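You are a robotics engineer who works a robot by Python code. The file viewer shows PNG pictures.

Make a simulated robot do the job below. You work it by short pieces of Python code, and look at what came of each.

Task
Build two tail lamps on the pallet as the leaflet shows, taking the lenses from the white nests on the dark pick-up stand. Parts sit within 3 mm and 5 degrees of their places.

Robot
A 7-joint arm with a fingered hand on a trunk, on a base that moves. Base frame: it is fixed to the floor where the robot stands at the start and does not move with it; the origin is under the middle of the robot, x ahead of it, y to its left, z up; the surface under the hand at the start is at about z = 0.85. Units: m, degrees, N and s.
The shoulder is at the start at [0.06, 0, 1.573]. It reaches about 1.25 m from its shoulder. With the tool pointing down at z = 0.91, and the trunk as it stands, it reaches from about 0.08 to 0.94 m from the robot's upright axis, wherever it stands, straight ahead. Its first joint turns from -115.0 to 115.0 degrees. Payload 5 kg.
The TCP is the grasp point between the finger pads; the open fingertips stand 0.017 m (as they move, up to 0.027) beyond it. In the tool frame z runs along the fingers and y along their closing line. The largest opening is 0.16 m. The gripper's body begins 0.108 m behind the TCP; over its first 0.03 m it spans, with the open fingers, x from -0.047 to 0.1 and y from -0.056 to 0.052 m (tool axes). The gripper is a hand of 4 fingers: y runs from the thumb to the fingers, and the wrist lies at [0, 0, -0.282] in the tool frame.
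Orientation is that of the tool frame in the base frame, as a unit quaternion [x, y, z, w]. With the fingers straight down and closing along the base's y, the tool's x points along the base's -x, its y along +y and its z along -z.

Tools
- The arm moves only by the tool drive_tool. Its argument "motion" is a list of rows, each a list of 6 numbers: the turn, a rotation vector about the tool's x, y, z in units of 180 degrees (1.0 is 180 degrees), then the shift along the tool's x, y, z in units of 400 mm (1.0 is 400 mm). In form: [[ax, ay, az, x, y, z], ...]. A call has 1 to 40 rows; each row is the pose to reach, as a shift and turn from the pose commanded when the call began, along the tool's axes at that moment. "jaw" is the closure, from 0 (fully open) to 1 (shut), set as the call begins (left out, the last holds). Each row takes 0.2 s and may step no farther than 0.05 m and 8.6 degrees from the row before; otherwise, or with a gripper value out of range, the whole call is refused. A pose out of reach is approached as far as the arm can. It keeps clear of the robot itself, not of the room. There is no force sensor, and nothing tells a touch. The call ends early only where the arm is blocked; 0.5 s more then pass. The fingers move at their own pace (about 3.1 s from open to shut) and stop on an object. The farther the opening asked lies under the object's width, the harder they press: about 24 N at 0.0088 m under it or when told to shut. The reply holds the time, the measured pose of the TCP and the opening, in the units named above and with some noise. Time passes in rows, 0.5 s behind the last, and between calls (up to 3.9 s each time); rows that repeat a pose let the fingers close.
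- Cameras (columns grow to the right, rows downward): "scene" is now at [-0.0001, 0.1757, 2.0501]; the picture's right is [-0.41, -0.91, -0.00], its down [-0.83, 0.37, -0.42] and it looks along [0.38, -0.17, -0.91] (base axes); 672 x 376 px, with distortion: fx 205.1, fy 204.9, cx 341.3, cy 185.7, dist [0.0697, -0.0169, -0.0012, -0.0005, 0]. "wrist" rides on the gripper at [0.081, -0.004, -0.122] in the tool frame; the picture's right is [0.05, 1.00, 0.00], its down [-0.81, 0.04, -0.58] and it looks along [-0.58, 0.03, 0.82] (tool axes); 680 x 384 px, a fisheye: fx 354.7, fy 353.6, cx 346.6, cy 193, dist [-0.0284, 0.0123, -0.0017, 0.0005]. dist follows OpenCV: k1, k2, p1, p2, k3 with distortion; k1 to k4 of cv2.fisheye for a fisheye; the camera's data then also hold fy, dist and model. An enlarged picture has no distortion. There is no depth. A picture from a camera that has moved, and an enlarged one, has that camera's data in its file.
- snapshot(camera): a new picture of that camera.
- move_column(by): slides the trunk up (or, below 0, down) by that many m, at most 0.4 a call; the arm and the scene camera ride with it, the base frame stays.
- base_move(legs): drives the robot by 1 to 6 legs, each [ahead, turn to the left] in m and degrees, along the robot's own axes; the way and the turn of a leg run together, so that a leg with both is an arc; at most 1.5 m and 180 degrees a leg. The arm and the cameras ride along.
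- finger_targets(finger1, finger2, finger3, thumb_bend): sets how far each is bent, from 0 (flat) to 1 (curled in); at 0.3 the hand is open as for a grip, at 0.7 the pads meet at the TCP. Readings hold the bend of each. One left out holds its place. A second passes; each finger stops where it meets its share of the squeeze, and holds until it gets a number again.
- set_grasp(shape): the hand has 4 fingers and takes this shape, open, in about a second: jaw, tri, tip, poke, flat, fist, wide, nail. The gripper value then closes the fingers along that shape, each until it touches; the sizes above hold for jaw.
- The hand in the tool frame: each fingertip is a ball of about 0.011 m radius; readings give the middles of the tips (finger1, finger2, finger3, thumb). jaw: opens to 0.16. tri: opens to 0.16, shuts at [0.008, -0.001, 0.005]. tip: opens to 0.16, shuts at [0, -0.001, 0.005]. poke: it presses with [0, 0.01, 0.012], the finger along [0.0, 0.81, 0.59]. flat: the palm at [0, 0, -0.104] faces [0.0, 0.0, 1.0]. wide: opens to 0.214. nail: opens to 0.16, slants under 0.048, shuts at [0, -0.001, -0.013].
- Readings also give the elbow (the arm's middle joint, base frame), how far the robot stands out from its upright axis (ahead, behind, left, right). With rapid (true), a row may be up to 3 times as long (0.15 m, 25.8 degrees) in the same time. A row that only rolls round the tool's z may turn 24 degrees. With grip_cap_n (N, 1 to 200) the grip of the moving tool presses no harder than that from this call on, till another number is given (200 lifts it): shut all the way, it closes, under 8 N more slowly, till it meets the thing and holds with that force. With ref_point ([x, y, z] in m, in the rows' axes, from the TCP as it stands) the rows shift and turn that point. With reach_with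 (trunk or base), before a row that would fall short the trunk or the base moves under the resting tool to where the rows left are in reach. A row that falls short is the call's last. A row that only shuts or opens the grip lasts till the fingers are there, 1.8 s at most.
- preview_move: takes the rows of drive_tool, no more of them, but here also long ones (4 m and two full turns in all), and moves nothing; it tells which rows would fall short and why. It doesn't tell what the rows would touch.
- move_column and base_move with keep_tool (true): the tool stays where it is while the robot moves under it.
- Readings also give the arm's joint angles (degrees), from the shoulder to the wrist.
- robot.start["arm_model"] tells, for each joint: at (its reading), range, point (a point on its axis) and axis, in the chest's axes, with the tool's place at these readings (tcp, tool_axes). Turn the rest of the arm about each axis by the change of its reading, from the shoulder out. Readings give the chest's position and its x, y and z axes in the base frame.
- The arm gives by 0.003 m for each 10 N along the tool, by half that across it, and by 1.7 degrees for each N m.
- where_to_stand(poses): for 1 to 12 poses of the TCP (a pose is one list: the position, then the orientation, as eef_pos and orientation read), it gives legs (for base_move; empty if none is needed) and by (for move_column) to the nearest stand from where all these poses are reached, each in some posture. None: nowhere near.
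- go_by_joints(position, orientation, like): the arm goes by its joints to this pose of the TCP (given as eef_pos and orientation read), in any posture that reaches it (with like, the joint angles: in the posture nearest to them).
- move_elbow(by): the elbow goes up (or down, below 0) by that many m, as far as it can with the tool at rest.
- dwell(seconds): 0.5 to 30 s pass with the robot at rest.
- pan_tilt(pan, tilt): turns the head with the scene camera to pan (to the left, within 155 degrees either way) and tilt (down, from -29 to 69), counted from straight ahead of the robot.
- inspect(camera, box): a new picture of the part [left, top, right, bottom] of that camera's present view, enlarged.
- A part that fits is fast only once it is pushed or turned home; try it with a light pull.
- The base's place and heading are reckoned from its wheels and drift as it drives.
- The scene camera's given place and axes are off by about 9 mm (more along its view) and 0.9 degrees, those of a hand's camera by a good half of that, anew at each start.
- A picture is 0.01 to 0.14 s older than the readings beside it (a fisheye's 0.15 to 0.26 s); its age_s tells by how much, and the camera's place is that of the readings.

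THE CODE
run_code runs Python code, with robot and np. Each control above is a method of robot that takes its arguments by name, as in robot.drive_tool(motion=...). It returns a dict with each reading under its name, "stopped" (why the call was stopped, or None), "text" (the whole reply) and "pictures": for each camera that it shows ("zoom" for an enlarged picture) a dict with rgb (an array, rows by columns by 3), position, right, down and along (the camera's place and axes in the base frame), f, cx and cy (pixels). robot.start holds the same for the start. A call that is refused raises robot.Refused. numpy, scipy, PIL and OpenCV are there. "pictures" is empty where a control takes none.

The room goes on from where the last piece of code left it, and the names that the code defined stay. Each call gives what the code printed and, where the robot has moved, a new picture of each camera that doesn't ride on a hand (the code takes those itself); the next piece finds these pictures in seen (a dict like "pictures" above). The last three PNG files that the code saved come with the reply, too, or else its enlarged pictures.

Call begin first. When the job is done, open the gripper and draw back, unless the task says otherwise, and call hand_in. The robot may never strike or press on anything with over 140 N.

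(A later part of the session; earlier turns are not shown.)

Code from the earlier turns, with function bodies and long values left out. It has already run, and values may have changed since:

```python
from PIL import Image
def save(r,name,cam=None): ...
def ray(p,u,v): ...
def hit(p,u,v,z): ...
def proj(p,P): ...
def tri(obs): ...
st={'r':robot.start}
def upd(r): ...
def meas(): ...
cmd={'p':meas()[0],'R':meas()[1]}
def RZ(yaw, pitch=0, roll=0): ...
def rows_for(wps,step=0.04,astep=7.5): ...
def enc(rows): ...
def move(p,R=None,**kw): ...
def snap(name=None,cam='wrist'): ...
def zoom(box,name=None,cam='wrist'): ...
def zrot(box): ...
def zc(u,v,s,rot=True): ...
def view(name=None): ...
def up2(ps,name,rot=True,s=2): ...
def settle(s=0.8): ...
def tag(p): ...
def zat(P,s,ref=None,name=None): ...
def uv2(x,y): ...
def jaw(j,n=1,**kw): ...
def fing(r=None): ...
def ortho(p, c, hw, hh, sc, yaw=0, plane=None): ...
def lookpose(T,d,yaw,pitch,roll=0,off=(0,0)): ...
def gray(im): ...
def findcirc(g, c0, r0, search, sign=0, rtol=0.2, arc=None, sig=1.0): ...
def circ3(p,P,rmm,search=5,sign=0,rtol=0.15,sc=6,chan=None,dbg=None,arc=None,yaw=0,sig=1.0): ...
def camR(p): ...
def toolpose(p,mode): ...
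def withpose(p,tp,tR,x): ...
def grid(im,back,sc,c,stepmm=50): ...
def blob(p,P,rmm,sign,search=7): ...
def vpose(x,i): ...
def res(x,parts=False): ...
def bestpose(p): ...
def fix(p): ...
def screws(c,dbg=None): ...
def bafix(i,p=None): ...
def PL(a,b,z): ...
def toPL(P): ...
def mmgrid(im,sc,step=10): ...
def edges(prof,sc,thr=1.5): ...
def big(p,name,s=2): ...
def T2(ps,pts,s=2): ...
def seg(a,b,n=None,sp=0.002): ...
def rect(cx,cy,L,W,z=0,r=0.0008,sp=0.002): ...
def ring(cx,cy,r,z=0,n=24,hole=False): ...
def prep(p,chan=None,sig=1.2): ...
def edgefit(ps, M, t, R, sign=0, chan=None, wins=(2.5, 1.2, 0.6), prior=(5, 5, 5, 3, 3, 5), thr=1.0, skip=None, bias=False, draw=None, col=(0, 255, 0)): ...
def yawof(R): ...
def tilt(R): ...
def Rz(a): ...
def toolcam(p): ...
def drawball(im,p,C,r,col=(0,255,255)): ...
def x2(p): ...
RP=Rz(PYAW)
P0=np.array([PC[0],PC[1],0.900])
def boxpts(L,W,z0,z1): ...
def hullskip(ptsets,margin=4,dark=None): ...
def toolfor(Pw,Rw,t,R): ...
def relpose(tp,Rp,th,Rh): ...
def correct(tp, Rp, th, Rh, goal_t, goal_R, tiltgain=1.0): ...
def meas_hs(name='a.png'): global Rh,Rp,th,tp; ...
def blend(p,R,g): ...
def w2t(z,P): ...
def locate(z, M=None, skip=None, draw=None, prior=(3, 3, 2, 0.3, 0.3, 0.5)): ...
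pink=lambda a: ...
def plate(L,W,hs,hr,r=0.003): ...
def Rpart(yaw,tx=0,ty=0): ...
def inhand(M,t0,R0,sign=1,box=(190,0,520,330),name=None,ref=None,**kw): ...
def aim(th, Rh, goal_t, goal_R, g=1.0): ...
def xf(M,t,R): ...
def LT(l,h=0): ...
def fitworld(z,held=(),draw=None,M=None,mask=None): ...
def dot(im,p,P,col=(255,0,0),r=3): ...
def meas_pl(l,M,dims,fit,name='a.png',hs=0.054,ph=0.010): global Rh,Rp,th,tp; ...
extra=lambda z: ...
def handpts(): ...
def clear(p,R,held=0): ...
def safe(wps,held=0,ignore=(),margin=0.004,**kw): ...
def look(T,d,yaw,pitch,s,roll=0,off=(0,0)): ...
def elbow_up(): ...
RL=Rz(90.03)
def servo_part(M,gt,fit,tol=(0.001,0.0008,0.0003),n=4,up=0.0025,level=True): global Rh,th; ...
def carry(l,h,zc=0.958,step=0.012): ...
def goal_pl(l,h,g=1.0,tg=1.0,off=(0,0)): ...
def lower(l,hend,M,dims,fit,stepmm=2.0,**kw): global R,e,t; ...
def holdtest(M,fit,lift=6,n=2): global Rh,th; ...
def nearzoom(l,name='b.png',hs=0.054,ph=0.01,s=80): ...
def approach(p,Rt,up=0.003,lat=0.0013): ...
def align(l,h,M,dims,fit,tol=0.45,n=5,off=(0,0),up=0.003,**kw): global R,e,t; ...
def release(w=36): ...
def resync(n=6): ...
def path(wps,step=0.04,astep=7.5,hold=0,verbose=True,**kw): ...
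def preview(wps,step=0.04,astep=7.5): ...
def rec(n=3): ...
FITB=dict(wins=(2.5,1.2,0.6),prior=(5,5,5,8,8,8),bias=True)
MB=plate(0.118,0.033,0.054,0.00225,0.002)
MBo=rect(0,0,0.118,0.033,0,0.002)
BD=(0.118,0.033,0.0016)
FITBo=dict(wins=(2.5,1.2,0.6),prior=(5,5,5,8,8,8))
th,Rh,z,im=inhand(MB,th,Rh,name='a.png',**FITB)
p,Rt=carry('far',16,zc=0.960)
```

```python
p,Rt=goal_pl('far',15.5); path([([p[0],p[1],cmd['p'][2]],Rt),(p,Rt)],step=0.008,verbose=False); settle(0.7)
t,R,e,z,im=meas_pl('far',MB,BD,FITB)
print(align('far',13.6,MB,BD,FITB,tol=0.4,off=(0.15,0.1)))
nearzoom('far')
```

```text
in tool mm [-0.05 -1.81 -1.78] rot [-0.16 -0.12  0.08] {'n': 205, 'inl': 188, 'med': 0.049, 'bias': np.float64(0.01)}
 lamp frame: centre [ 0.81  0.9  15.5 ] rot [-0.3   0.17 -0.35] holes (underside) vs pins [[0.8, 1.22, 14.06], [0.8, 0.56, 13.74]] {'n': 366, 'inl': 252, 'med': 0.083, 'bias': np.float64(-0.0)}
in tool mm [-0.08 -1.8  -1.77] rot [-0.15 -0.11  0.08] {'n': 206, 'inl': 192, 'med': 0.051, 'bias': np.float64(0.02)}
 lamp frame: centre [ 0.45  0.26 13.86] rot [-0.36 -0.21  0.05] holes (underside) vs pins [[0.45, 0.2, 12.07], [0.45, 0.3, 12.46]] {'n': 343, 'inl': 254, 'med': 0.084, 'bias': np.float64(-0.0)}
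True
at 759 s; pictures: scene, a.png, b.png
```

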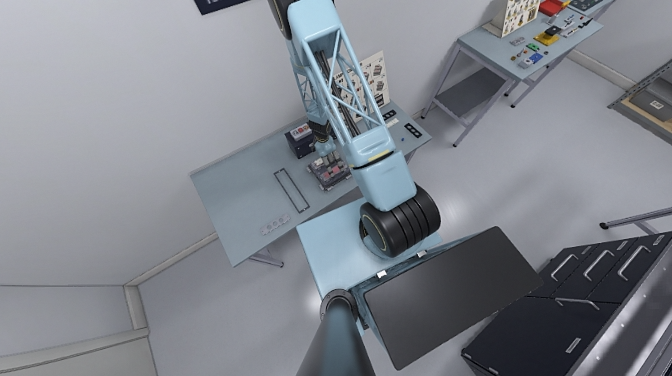

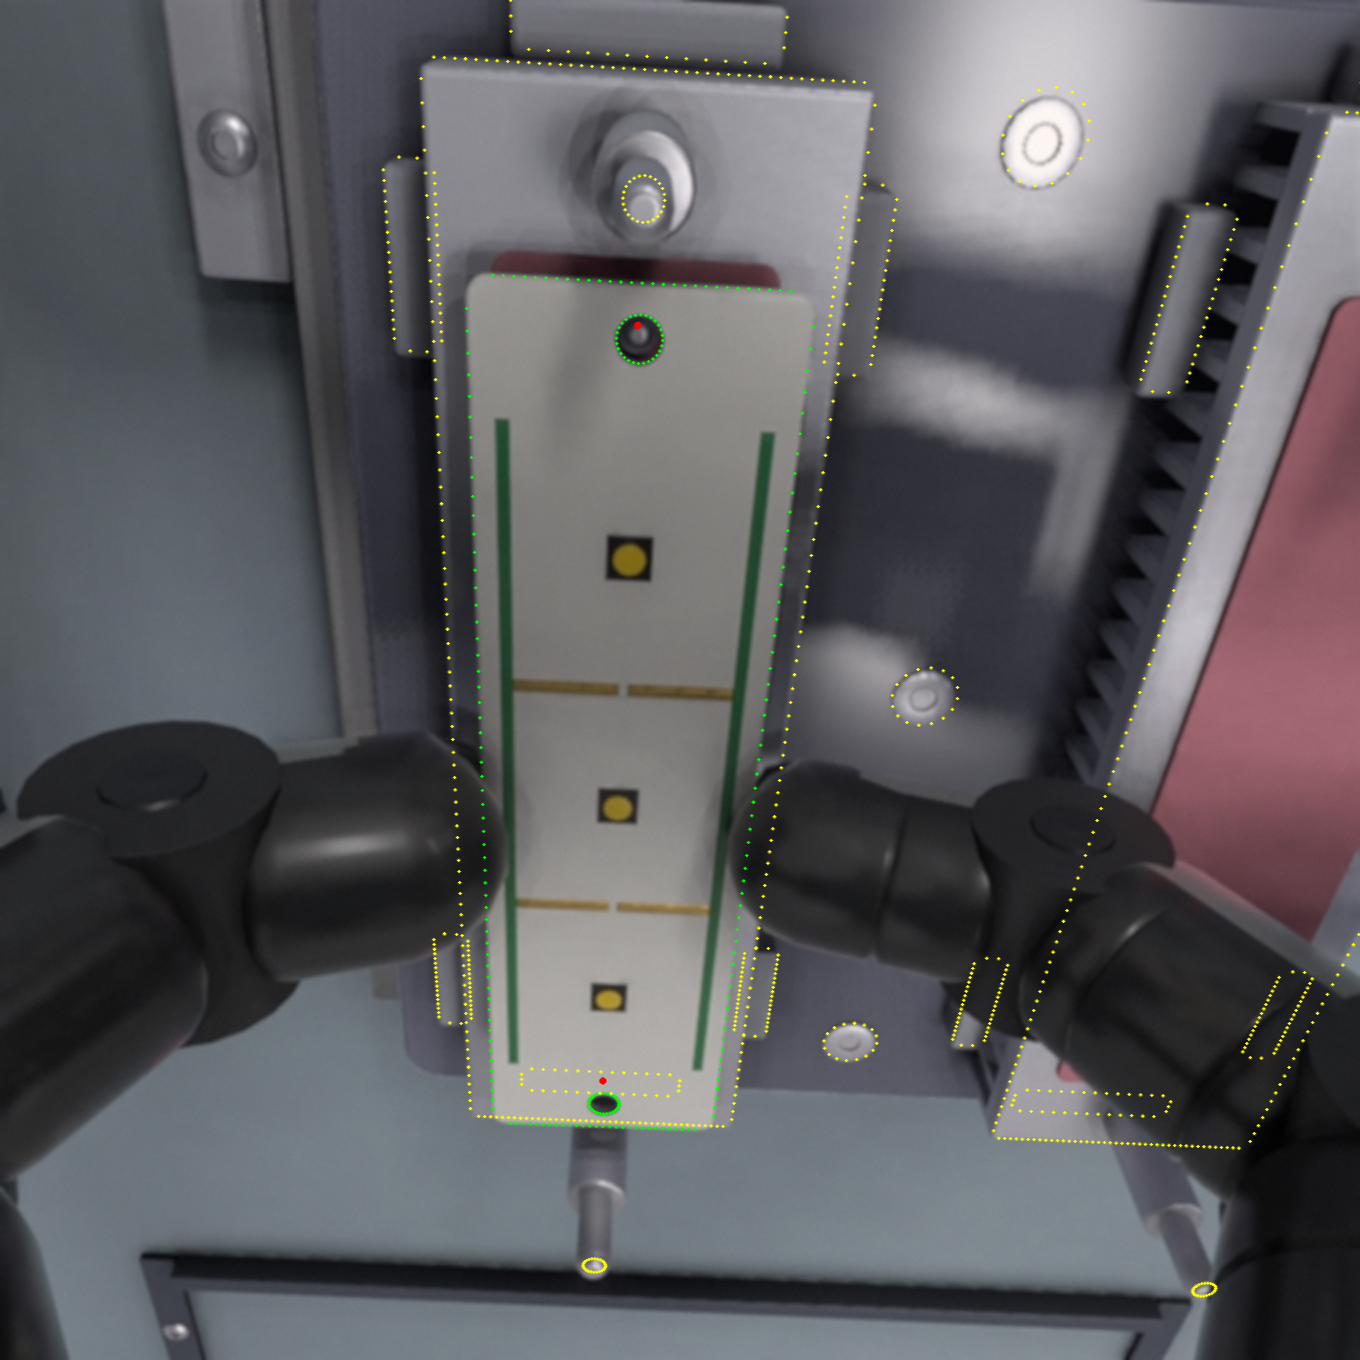

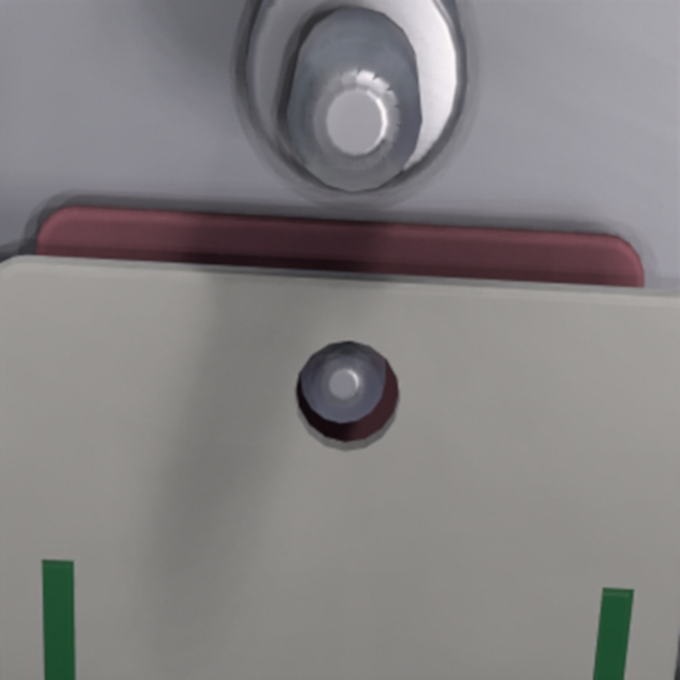

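```python
ok=lower('far',3.2,MBo,BD,FITBo); print(ok); nearzoom('far')
```

```text
in tool mm [ 0.02 -1.81 -1.86] rot [-0.18 -0.09  0.07] {'n': 153, 'inl': 147, 'med': 0.048, 'bias': np.float64(-0.0)}
 lamp frame: centre [ 0.37  0.18 11.78] rot [-0.37 -0.15  0.06] holes (underside) vs pins [[0.37, 0.11, 10.03], [0.37, 0.23, 10.32]] {'n': 362, 'inl': 273, 'med': 0.086, 'bias': np.float64(-0.0)}
in tool mm [-0.04 -1.9  -1.88] rot [-0.49 -0.16  0.14] {'n': 153, 'inl': 148, 'med': 0.046, 'bias': np.float64(-0.0)}
 lamp frame: centre [ 0.21  0.38 10.17] rot [-0.04 -0.18 -0.01] holes (underside) vs pins [[0.21, 0.38, 8.4], [0.21, 0.37, 8.74]] {'n': 362, 'inl': 284, 'med': 0.057, 'bias': np.float64(-0.0)}
in tool mm [-0.01 -1.88 -1.91] rot [-0.5  -0.09  0.11] {'n': 153, 'inl': 150, 'med': 0.044, 'bias': np.float64(-0.0)}
 lamp frame: centre [0.24 0.32 8.56] rot [-0.02 -0.09  0.02] holes (underside) vs pins [[0.24, 0.3, 6.87], [0.24, 0.34, 7.04]] {'n': 368, 'inl': 292, 'med': 0.06, 'bias': np.float64(-0.0)}
in tool mm [-0.05 -1.88 -1.85] rot [-0.52 -0.12  0.11] {'n': 153, 'inl': 146, 'med': 0.047, 'bias': np.float64(-0.0)}
 lamp frame: centre [0.37 0.24 6.31] rot [-0.02 -0.12  0.04] holes (underside) vs pins [[0.37, 0.2, 4.6], [0.37, 0.27, 4.82]] {'n': 378, 'inl': 300, 'med': 0.059, 'bias': np.float64(-0.0)}
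in tool mm [-0.15 -1.87 -1.76] rot [-0.49 -0.11  0.1 ] {'n': 154, 'inl': 150, 'med': 0.045, 'bias': np.float64(-0.0)}
 lamp frame: centre [0.55 0.13 4.07] rot [-0.05 -0.1   0.05] holes (underside) vs pins [[0.55, 0.09, 2.38], [0.55, 0.18, 2.56]] {'n': 379, 'inl': 296, 'med': 0.062, 'bias': np.float64(-0.0)}
in tool mm [-0.23 -1.85 -1.68] rot [-0.45 -0.13  0.1 ] {'n': 153, 'inl': 147, 'med': 0.045, 'bias': np.float64(-0.0)}
 lamp frame: centre [0.69 0.02 2.84] rot [-0.08 -0.11  0.04] holes (underside) vs pins [[0.7, -0.02, 1.14], [0.7, 0.06, 1.34]] {'n': 379, 'inl': 299, 'med': 0.055, 'bias': np.float64(-0.0)}
True
at 765 s; pictures: scene, a.png, b.png
```

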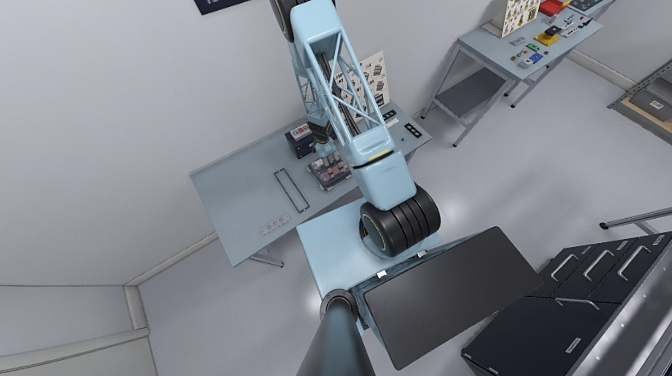

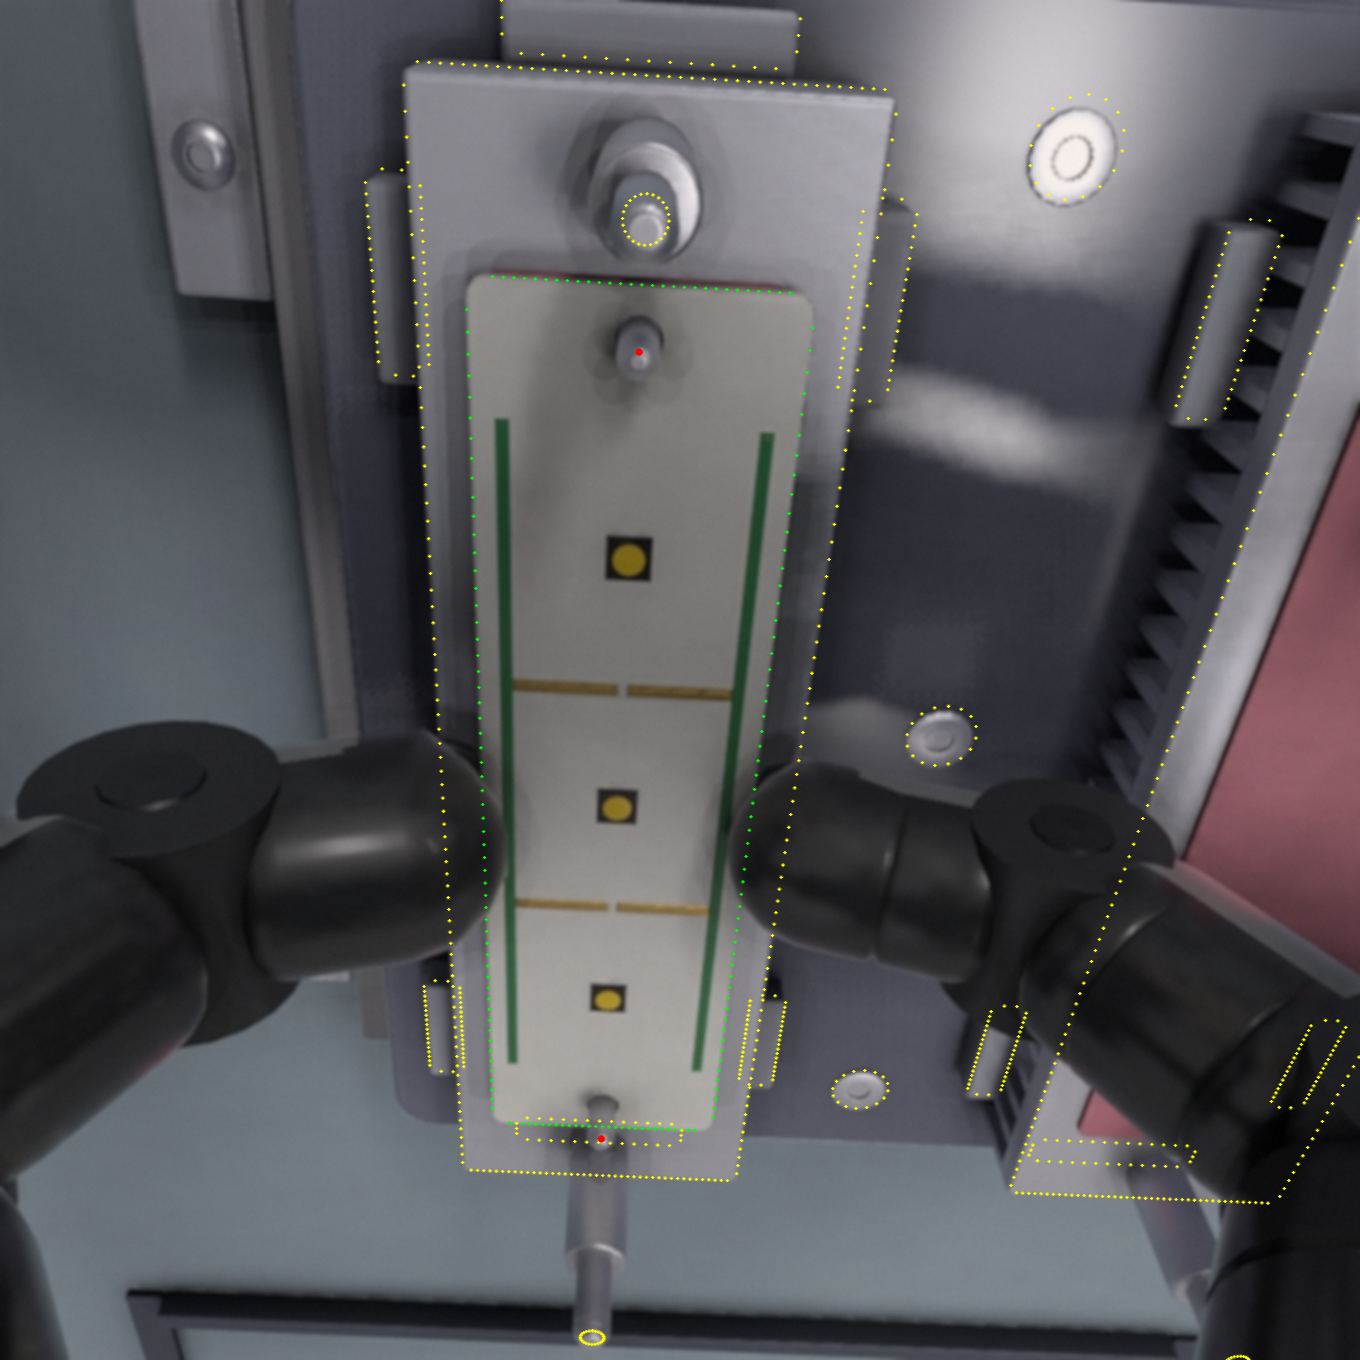

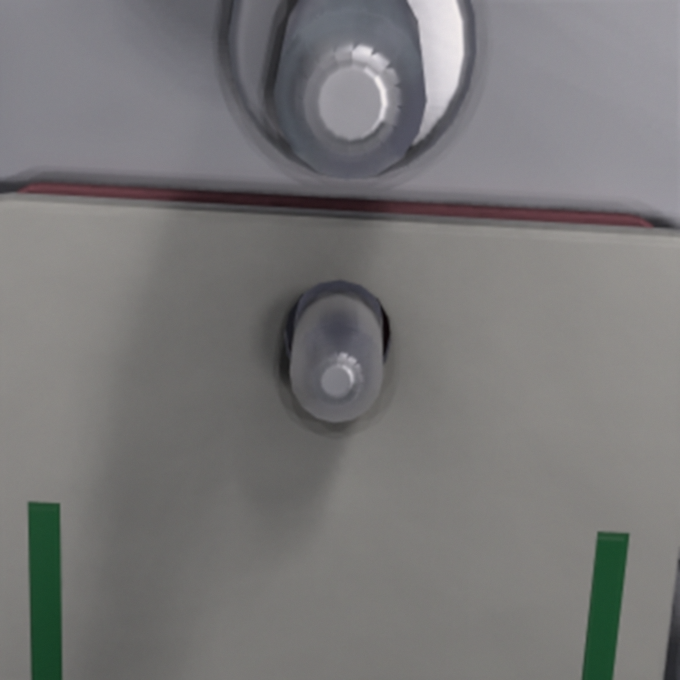

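```python
release(38)
def check(l,h,M,dims,fit,**kw):
    global th,Rh,t,R,e
    pm,Rm=cmd['p'],cmd['R']; Rw=RP*RL
    if (Rm.inv()*Rw).apply([1,0,0])[0]>0: Rw=Rw*Rz(180)
    th=Rm.inv().apply(RP.apply(LT(l,h))+P0-pm); Rh=Rm.inv()*Rw
    t,R,e,z,im=meas_pl(l,M,dims,fit,**kw); return z,im
z,im=check('far',2.6,MBo,BD,FITBo)
```

```text
767.0 nail w 0.0373 bend [0.02, 0.65, 0.01, 0.5] tips [[30.2, 125.0, -14.8], [-0.6, 30.5, -11.3], [-30.5, 124.6, -14.6], [0.5, -32.0, -14.0]]
in tool mm [-1.18 -1.18 45.64] rot [-0.4  -0.45  0.02] {'n': 160, 'inl': 145, 'med': 0.063, 'bias': np.float64(-0.0)}
 lamp frame: centre [0.42 0.39 1.9 ] rot [-0.04 -0.42  0.14] holes (underside) vs pins [[0.44, 0.26, -0.1], [0.43, 0.53, 0.7]] {'n': 503, 'inl': 345, 'med': 0.125, 'bias': np.float64(0.0)}
at 769 s; pictures: scene, a.png
```

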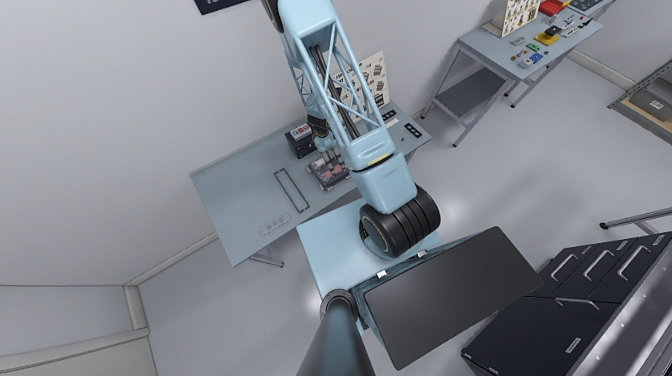

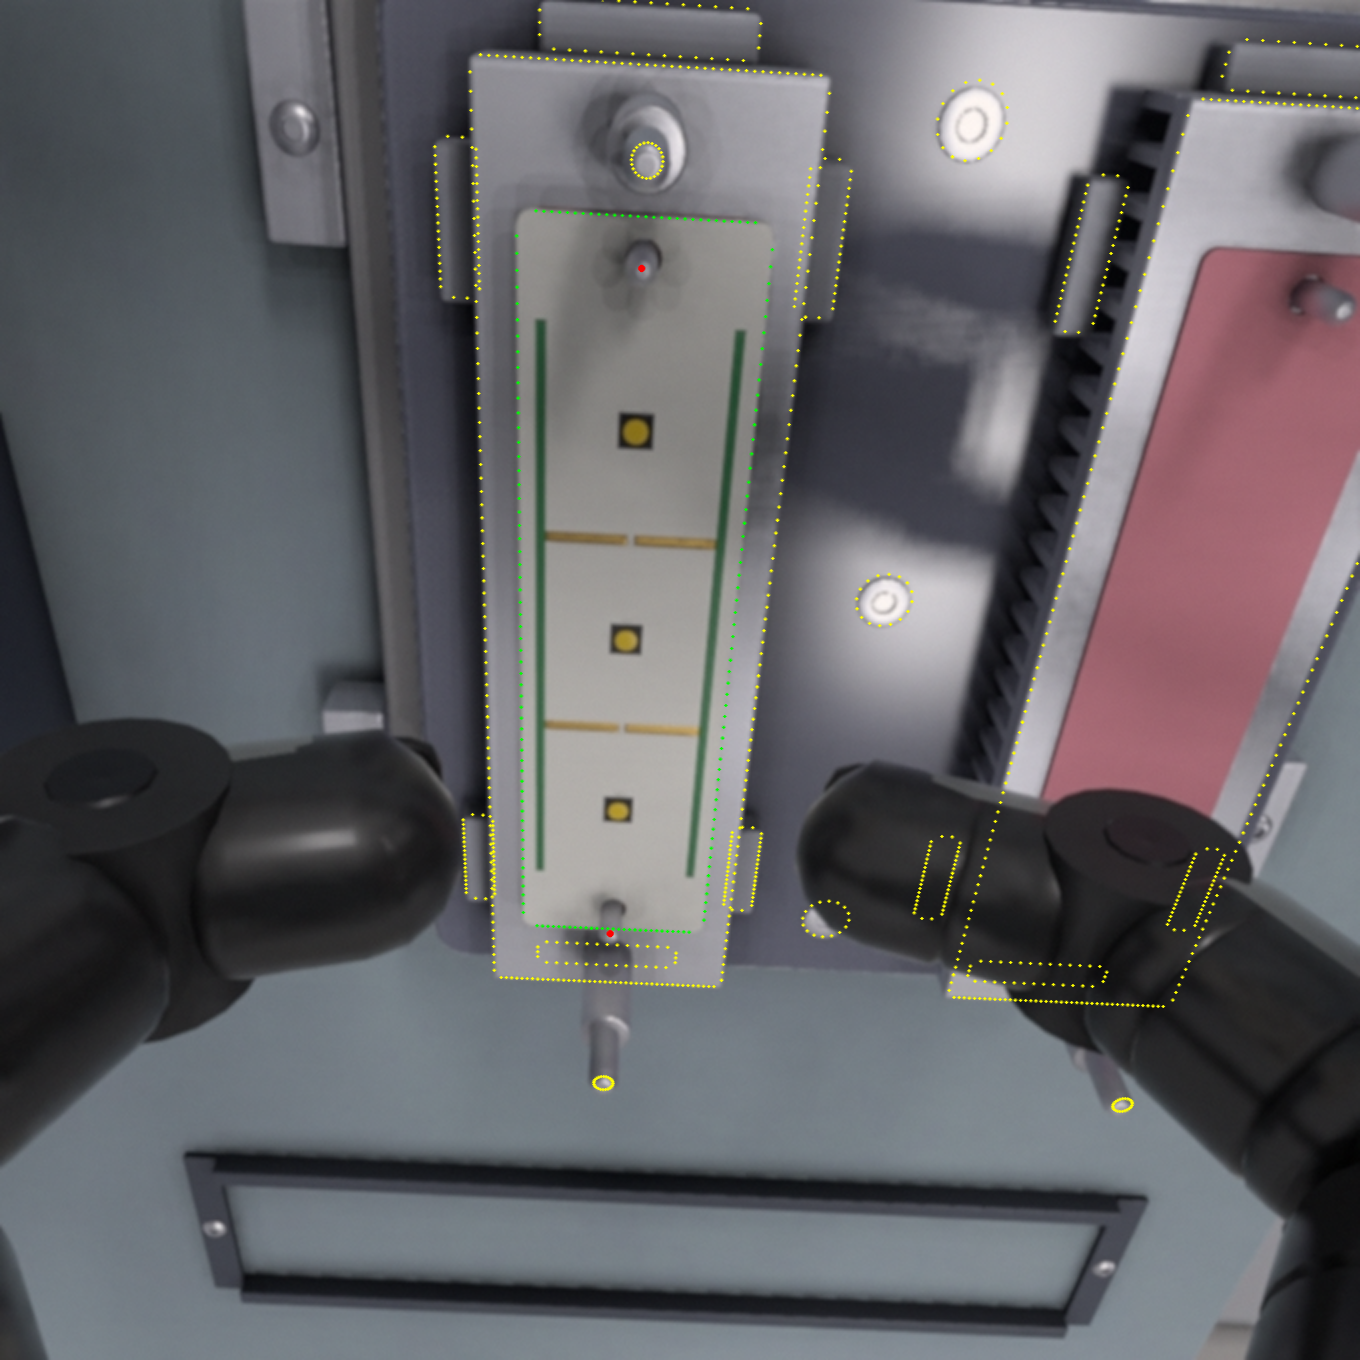

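```python
print([j['range'] for j in robot.start['arm_model']['joints']] if 'joints' in robot.start['arm_model'] else robot.start['arm_model'])
wps=[([0.57,0.0,1.0],RZ(100.6)),([0.60,-0.30,0.99],RZ(100.6)),([0.66,-0.45,0.97],RZ(100.6))]
print(preview(wps)[:200]); print(preview([([0.697,-0.501,0.85],RZ(100.6))])[:300])
safe(wps); settle(0.8); print(st['r']['joint angles'])
v1=fix(view()); big(v1,'a.png')
```

```text
{'at': [65.6, 51.21, 18.71, 94.75, -23.86, 38.0, -124.41], 'range': [[-112.0, 112.0], [-18.0, 155.0], [-147.0, 147.0], [2.0, 147.0], [-164.0, 164.0], [-115.0, 115.0], [-172.0, 172.0]], 'point': [[0.0599, 0.0003, -0.0999], [0.0599, 0.0003, 0.0001], [0.1081, -0.106, 0.0939], [0.2439, -0.3716, 0.281], [0.3347, -0.4549, 0.1892], [0.4941, -0.5639, -0.0576], [0.4942, -0.5639, -0.1276]], 'axis': [[0.0001, -0.0002, -1.0], [0.9107, 0.4132, 0.0], [0.322, -0.7097, 0.6266], [0.7795, 0.5743, 0.25], [0.5087, -0.3477, -0.7876], [0.565, 0.8251, 0.0007], [0.001, 0.0002, -1.0]], 'slides': [False, False, False, False, False, False, False], 'tcp': [0.4944, -0.5638, -0.3393], 'tool_axes': [[-1.0, -0.0001, -0.001], [-0.0001, 1.0, 0.0002], [0.001, 0.0002, -1.0]]}
every row is in reach
fingertips at the last pose, as now bent (base frame): [[0.542, -0.501, 0.983], [0.63, -0.455, 0.979], [0.531, -0.442, 0.983], [0.691, -0.443, 0.982]]
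every row is in reach
fingertips at the last pose, as now bent (base frame): [[0.579, -0.552, 0.863], [0.667, -0.505, 0.859], [0.568, -0.493, 0.863], [0.728, -0.494, 0.862]]
[20.4, 65.5, -25.2, 84.8, -141.7, -38.6, -73.8]
at 774 s; pictures: scene, a.png
```

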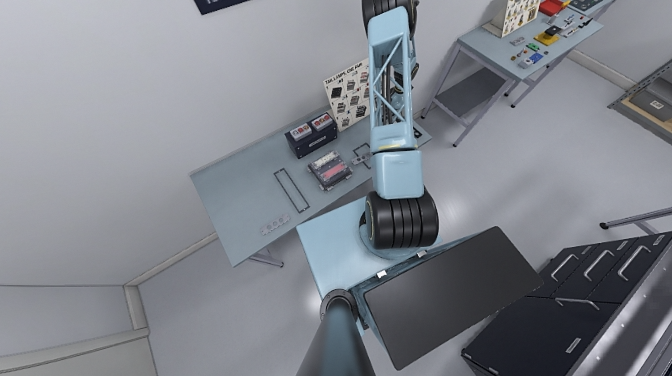

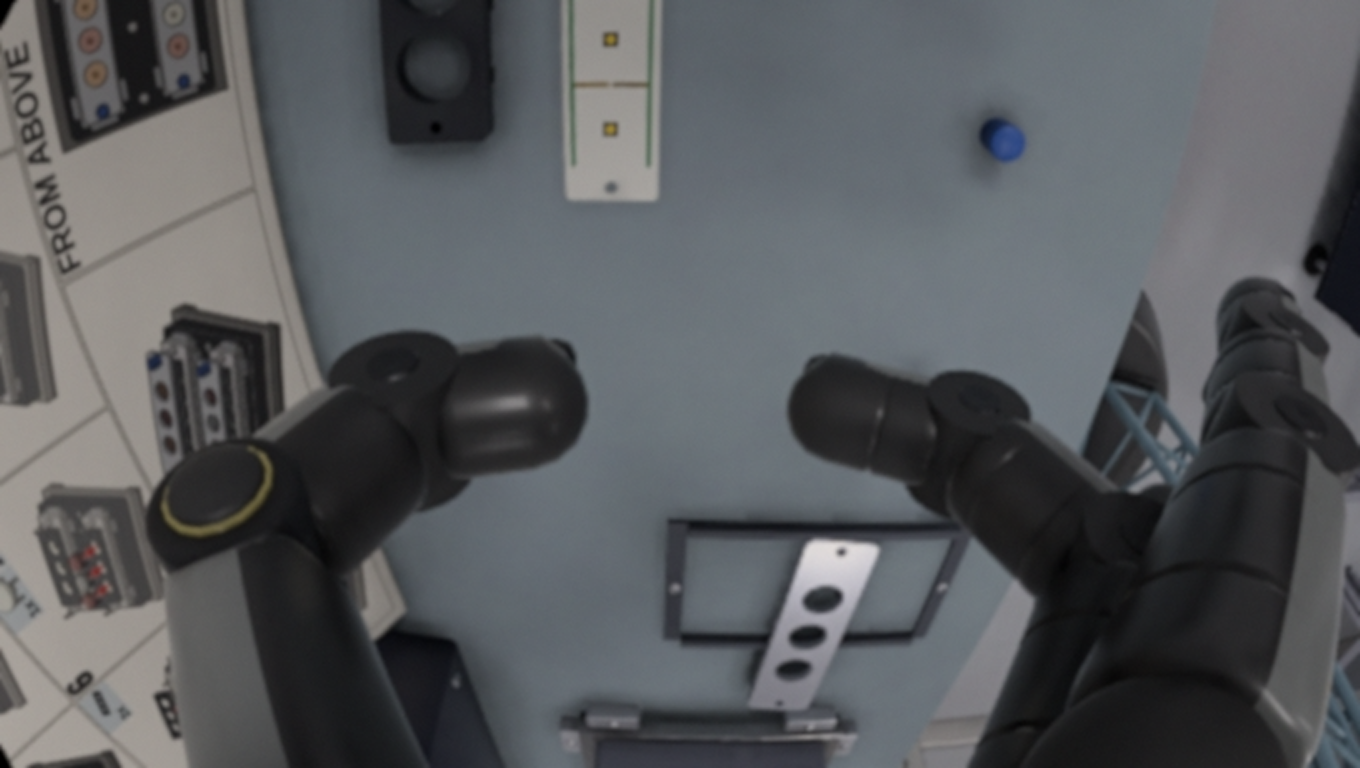

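```python
vs=[]
for P in ([0.70,-0.50,0.93],[0.745,-0.505,0.92],[0.64,-0.52,0.93]):
    safe([(P,RZ(100.6))]); settle(0.8); w=fix(view()); z=fix(tag(zoom((150,0,530,380)))); vs.append((w,z))
big(vs[0][1],'a.png'); big(vs[1][1],'b.png'); big(vs[2][0],'c.png')
```

```text
at 779 s; pictures: scene, a.png, b.png, c.png
```

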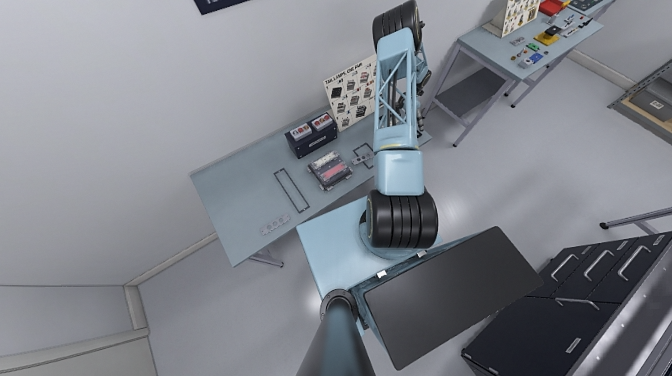

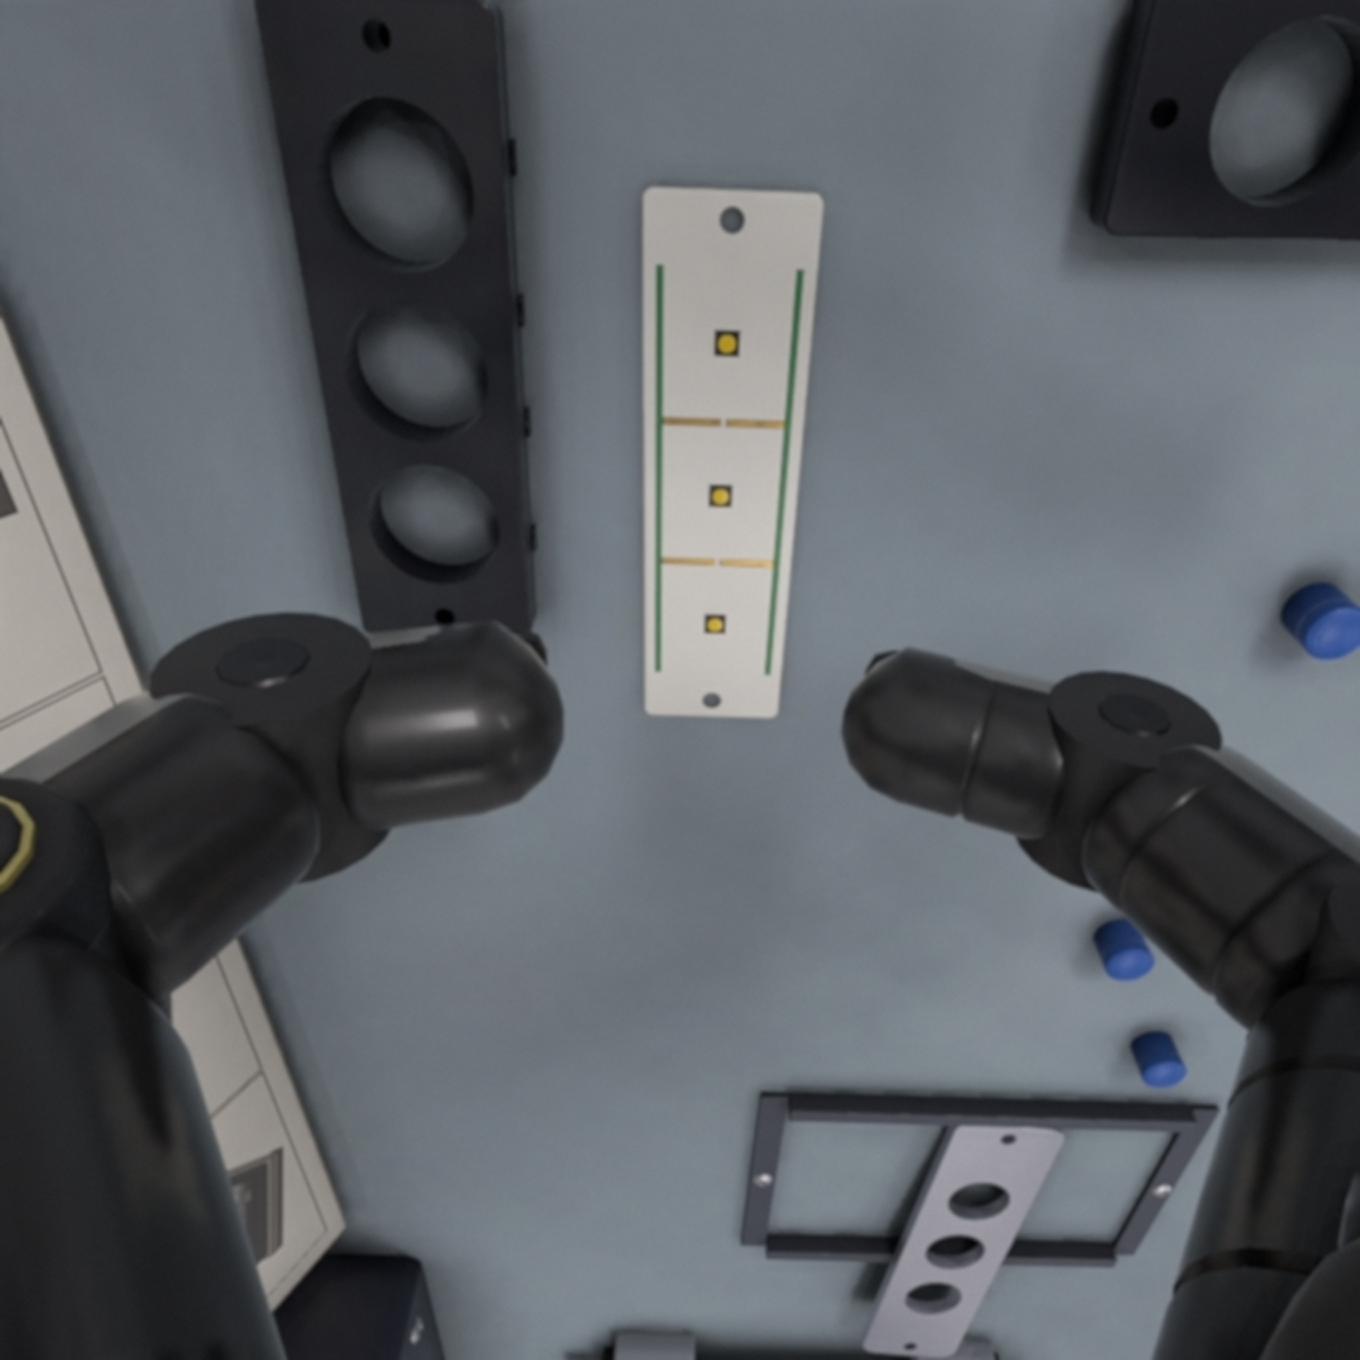

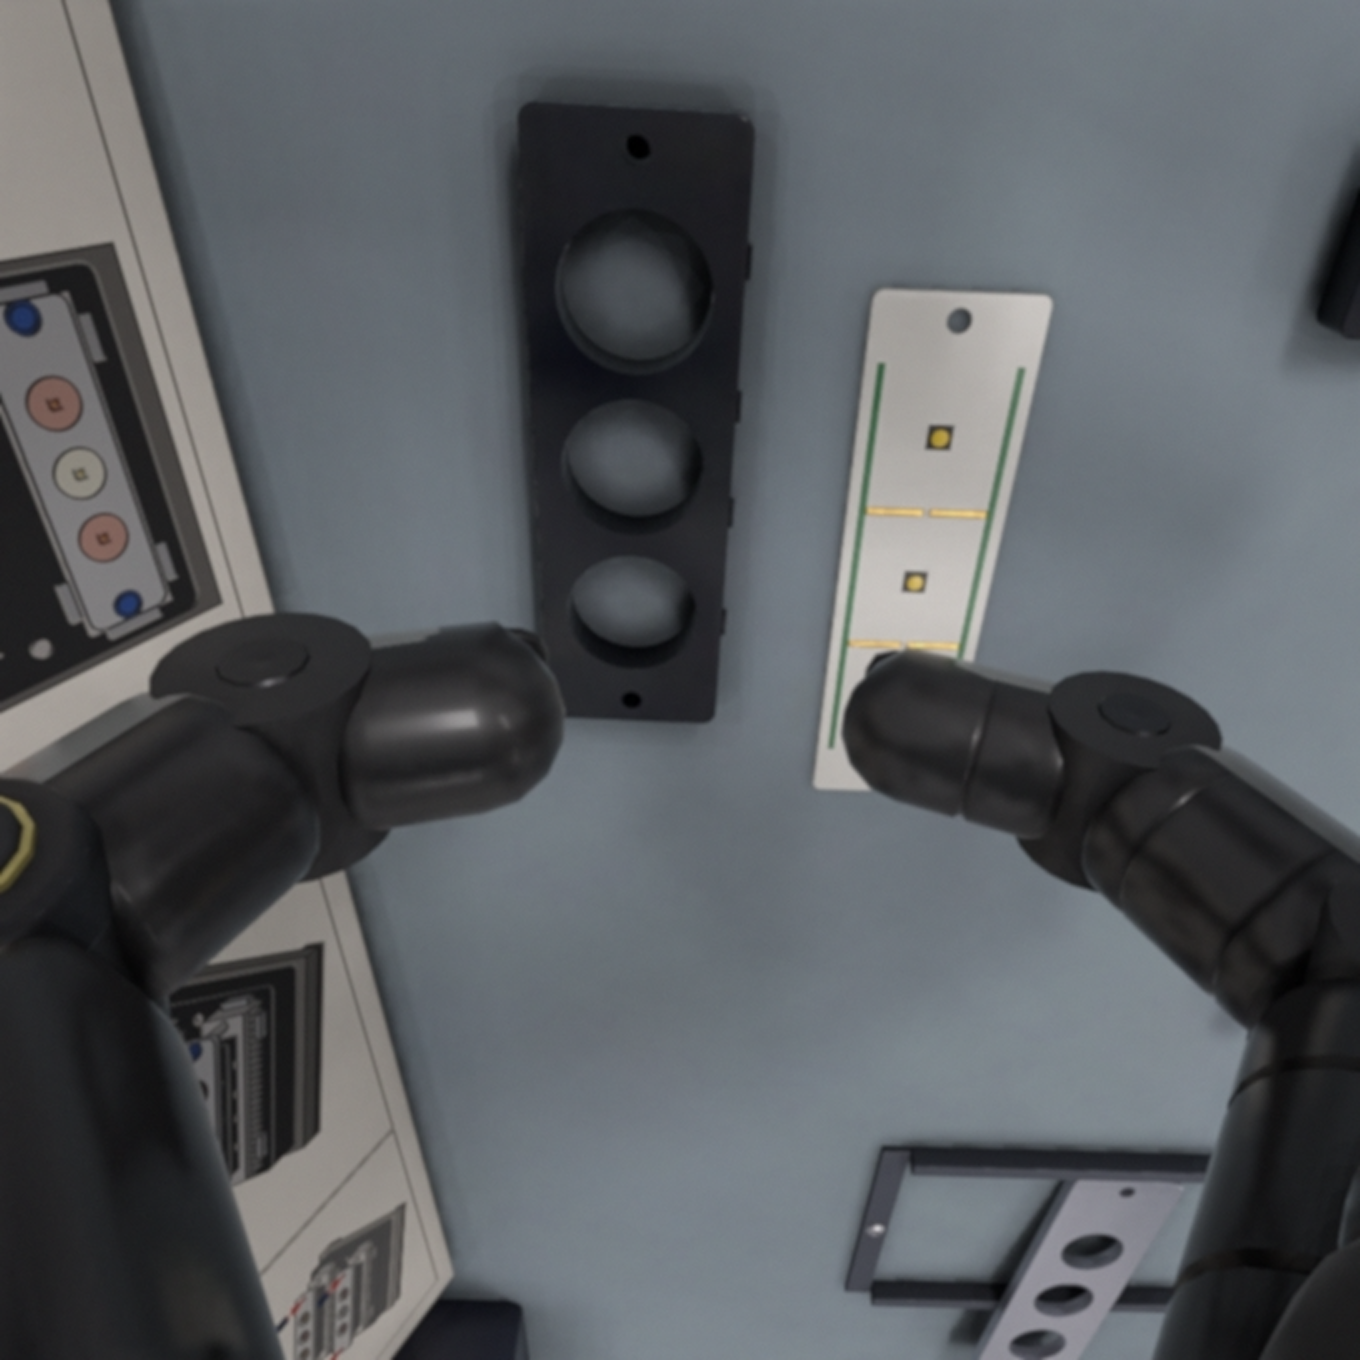

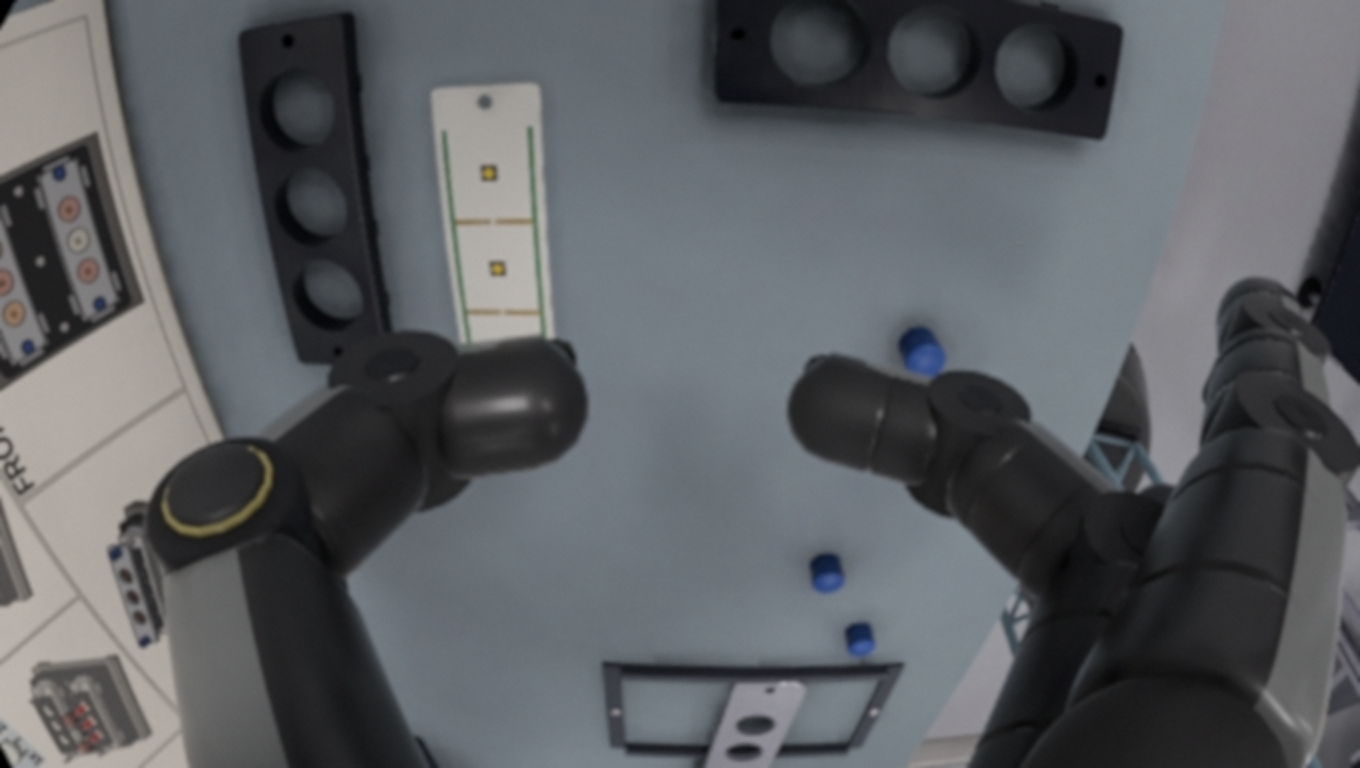

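```python
z0,z1,z2=[v[1] for v in vs]; w2=vs[2][0]
tb,Rb,info=edgefit([z0],MB,np.array([0.697,-0.501,0.8515]),Rpart(100.6),1,wins=(6,2.5,1.2,0.6),prior=(8,8,5,3,3,8),bias=True); print('board',tb,yawof(Rb),tilt(Rb),info)
ps=[z0,z1,w2]
print('hole a',T2(ps,[(376,36),(638,146),(287,41)]))
print('hole b',T2(ps,[(445,617),(631,700),None]))
print('cap',T2(ps,[(1333,632),None,(927,358)]))
print('cap2',T2(ps,[(1129,963),None,(829,580)]))
print('cap3',T2(ps,[(1163,1072),None,(860,647)]))
print('h2 hole',T2(ps,[(1164,113),None,(738,34)]))
fit_h=dict(wins=(4,2,1,0.6),prior=(8,8,8,2,2,5))
A=T2(ps,[(376,36),(638,146),(287,41)])[0]; B=T2(ps,[(445,617),(631,700),None])[0]
im,back=ortho(z1,(A+B)/2,45,80,6,np.degrees(np.arctan2(*(B-A)[1::-1]))); g=np.clip((im.astype(float)/255)**0.6*300,0,255).astype(np.uint8); Image.fromarray(mmgrid(g,6)).save('a.png')
```

```text
board [ 0.6952 -0.4857  0.8284] 99.91431724288219 [15.5189 -3.7317] {'n': 133, 'inl': 86, 'med': 0.05, 'bias': np.float64(-1.72)}
hole a (array([ 0.7701, -0.563 ,  0.8598]), array([0.59, 0.99, 0.43]))
hole b (array([ 0.7509, -0.4557,  0.8588]), array([0.24, 0.24]))
cap (array([ 0.5539, -0.4981,  0.8577]), array([0.34, 0.34]))
cap2 (array([ 0.5488, -0.3865,  0.861 ]), array([0.47, 0.47]))
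cap3 (array([ 0.5164, -0.3439,  0.8639]), array([0.11, 0.11]))
h2 hole (array([ 0.6422, -0.5823,  0.8601]), array([0.26, 0.26]))
at 779 s; pictures: a.png
```

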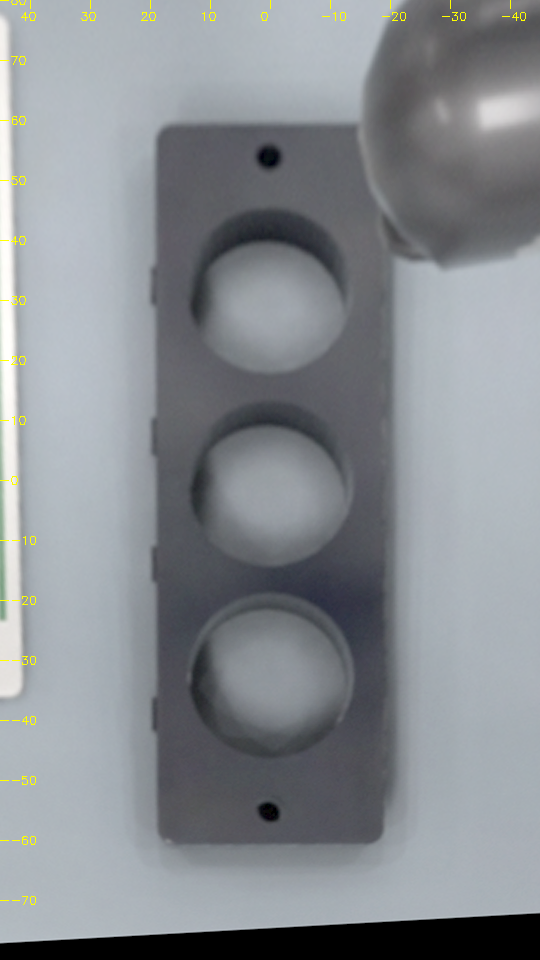

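```python
h2=lambda p,q,zz:hit(p,(q[0]+.5)/2-.5,(q[1]+.5)/2-.5,zz)
a,b=h2(z0,(732,219),0.8515),h2(z0,(712,700),0.8515); print(a,b,np.linalg.norm(a-b))
tb,Rb,info=edgefit([z0],MB,(a+b)/2,Rpart(np.degrees(np.arctan2(*(b-a)[1::-1]))),1,wins=(2.5,1.2,0.6),prior=(8,8,5,3,3,8),bias=True); print('board',tb,yawof(Rb),tilt(Rb),info)
Rt=RZ(yawof(Rb))
for nm,P in dict(holder=(A+B)/2,holdA=A,holdB=B,cap=h2(z0,(1333,632),0.8635),capb=h2(w2,(927,358),0.8635),h2=[0.6422,-0.5823,0.86],h2corner=h2(z0,(1105,235),0.86)).items():
    print(nm,np.round(P,4),(Rt.inv().apply(np.array(P)-tb)*1000).round(1))
zc_=zat(np.array([0.555,-0.5,0.857]),40,name='a.png')
```

```text
[ 0.7077 -0.5484  0.8515] [ 0.686  -0.4421  0.8515] 0.10850418404331313
board [ 0.6969 -0.4951  0.8507] 101.4052310304959 [ 0.7052 -0.1556] {'n': 226, 'inl': 215, 'med': 0.032, 'bias': np.float64(0.05)}
holder [ 0.7605 -0.5094  0.8593] [ 26.6 -59.6  -8.5]
holdA [ 0.7701 -0.563   0.8598] [ 81.1 -58.4  -9. ]
holdB [ 0.7509 -0.4557  0.8588] [-27.9 -60.7  -8.1]
cap [ 0.5586 -0.5002  0.8635] [-22.4 136.5 -12.8]
capb [ 0.5572 -0.5015  0.8635] [-21.3 138.2 -12.8]
h2 [ 0.6422 -0.5823  0.86  ] [74.6 70.8 -9.3]
h2corner [ 0.6431 -0.5626  0.86  ] [55.5 66.  -9.3]
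at 779 s; pictures: a.png
```

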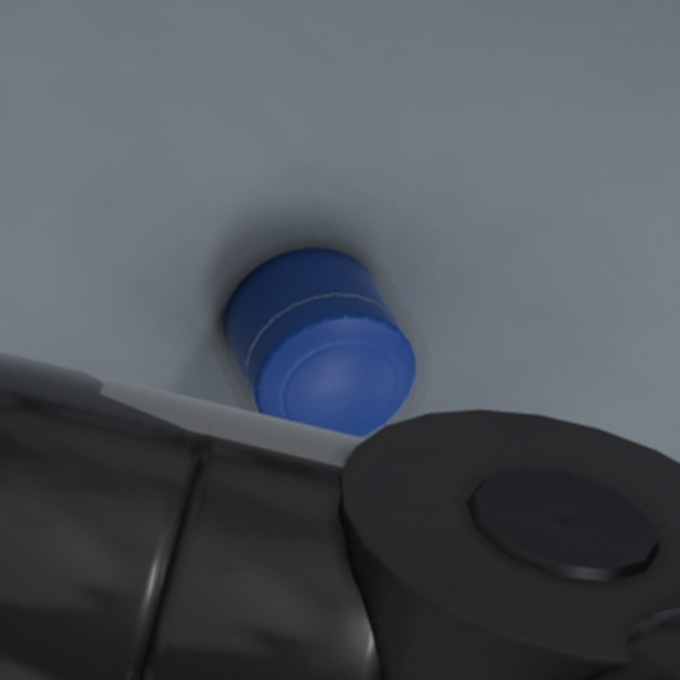

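```python
zt=toolcam(z0)
def hitx(p,q,x):
    r=ray(p,(q[0]+.5)/2-.5,(q[1]+.5)/2-.5); 
    d=np.array(r[1] if isinstance(r,tuple) else r); o=p['position']; return o+d*(x-o[0])/d[0]
for x in (0.011,0.013,0.015):
    print(x,'thumb DIP',(hitx(zt,(262,661),x)*1000).round(1),'finger DIP',(hitx(zt,(1135,714),x)*1000).round(1),'disc ends',(hitx(zt,(152,690),x)*1000).round(1),(hitx(zt,(371,655),x)*1000).round(1),(hitx(zt,(1048,705),x)*1000).round(1),(hitx(zt,(1221,740),x)*1000).round(1))
fing()
```

```text
0.011 thumb DIP [ 11.  -56.5 -16.9] finger DIP [ 11.   53.8 -21. ] disc ends [ 11.  -66.9 -24.1] [ 11.  -43.5 -14.5] [ 11.   43.1 -19.8] [ 11.   62.7 -25.8]
0.013 thumb DIP [ 13.  -54.9 -19.9] finger DIP [ 13.   52.2 -23.8] disc ends [ 13.  -65.1 -26.8] [ 13.  -42.3 -17.6] [ 13.   41.8 -22.6] [ 13.   60.9 -28.5]
0.015 thumb DIP [ 15.  -53.4 -22.8] finger DIP [ 15.   50.6 -26.7] disc ends [ 15.  -63.2 -29.6] [ 15.  -41.2 -20.6] [ 15.   40.5 -25.5] [ 15.   59.  -31.2]
779.0 nail w 0.0375 bend [0.02, 0.65, 0.01, 0.5] tips [[30.2, 125.0, -14.8], [-0.6, 30.5, -11.3], [-30.5, 124.6, -14.6], [0.5, -32.0, -14.0]]
at 779 s; pictures: none, as the robot has not moved
```

```python
yb=yawof(Rb); exb=Rb.apply([1,0,0]); exb[2]=0
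Pg=tb+exb*0.049
wps=[([0.66,-0.44,0.95],RZ(100.6)),([0.66,-0.44,0.95],RZ(10)),([0.66,-0.44,0.95],RZ(yb-180)),([Pg[0],Pg[1],0.88],RZ(yb-180))]
print(preview(wps)[:300]); print(clear(np.array([Pg[0],Pg[1],0.848]),RZ(yb-180)))
jaw(1-42/160,2,grip_cap_n=5)
safe(wps); settle(0.8); print(st['r']['joint angles']); fing()
w=fix(view()); big(w,'b.png')
th=cmd['R'].inv().apply(tb-cmd['p']); Rh=cmd['R'].inv()*Rpart(yb-180)
th,Rh,z,im=inhand(MB,th,Rh,name='a.png',**dict(FITB,wins=(4,2,1,0.6)))
```

```text
every row is in reach
fingertips at the last pose, as now bent (base frame): [[0.803, -0.392, 0.893], [0.716, -0.44, 0.889], [0.815, -0.451, 0.893], [0.655, -0.452, 0.892]]
{'pallet': 0.2680191287359007, 'stand': 0.2054756665142205, 'table': -0.006200000000000094, 'leaflet': 0.002596056147893964}
[6.4, 86.8, -51.4, 75.6, -104.8, -54.1, 92.5]
787.0 nail w 0.0398 bend [0.02, 0.64, 0.01, 0.5] tips [[30.2, 125.0, -14.8], [0.5, 31.8, -10.5], [-30.5, 124.6, -14.6], [0.1, -34.4, -14.4]]
in tool mm [-51.89   0.58  28.17] rot [ 0.27 -0.58  0.07] {'n': 226, 'inl': 216, 'med': 0.025, 'bias': np.float64(0.04)}
at 787 s; pictures: scene, b.png, a.png
```

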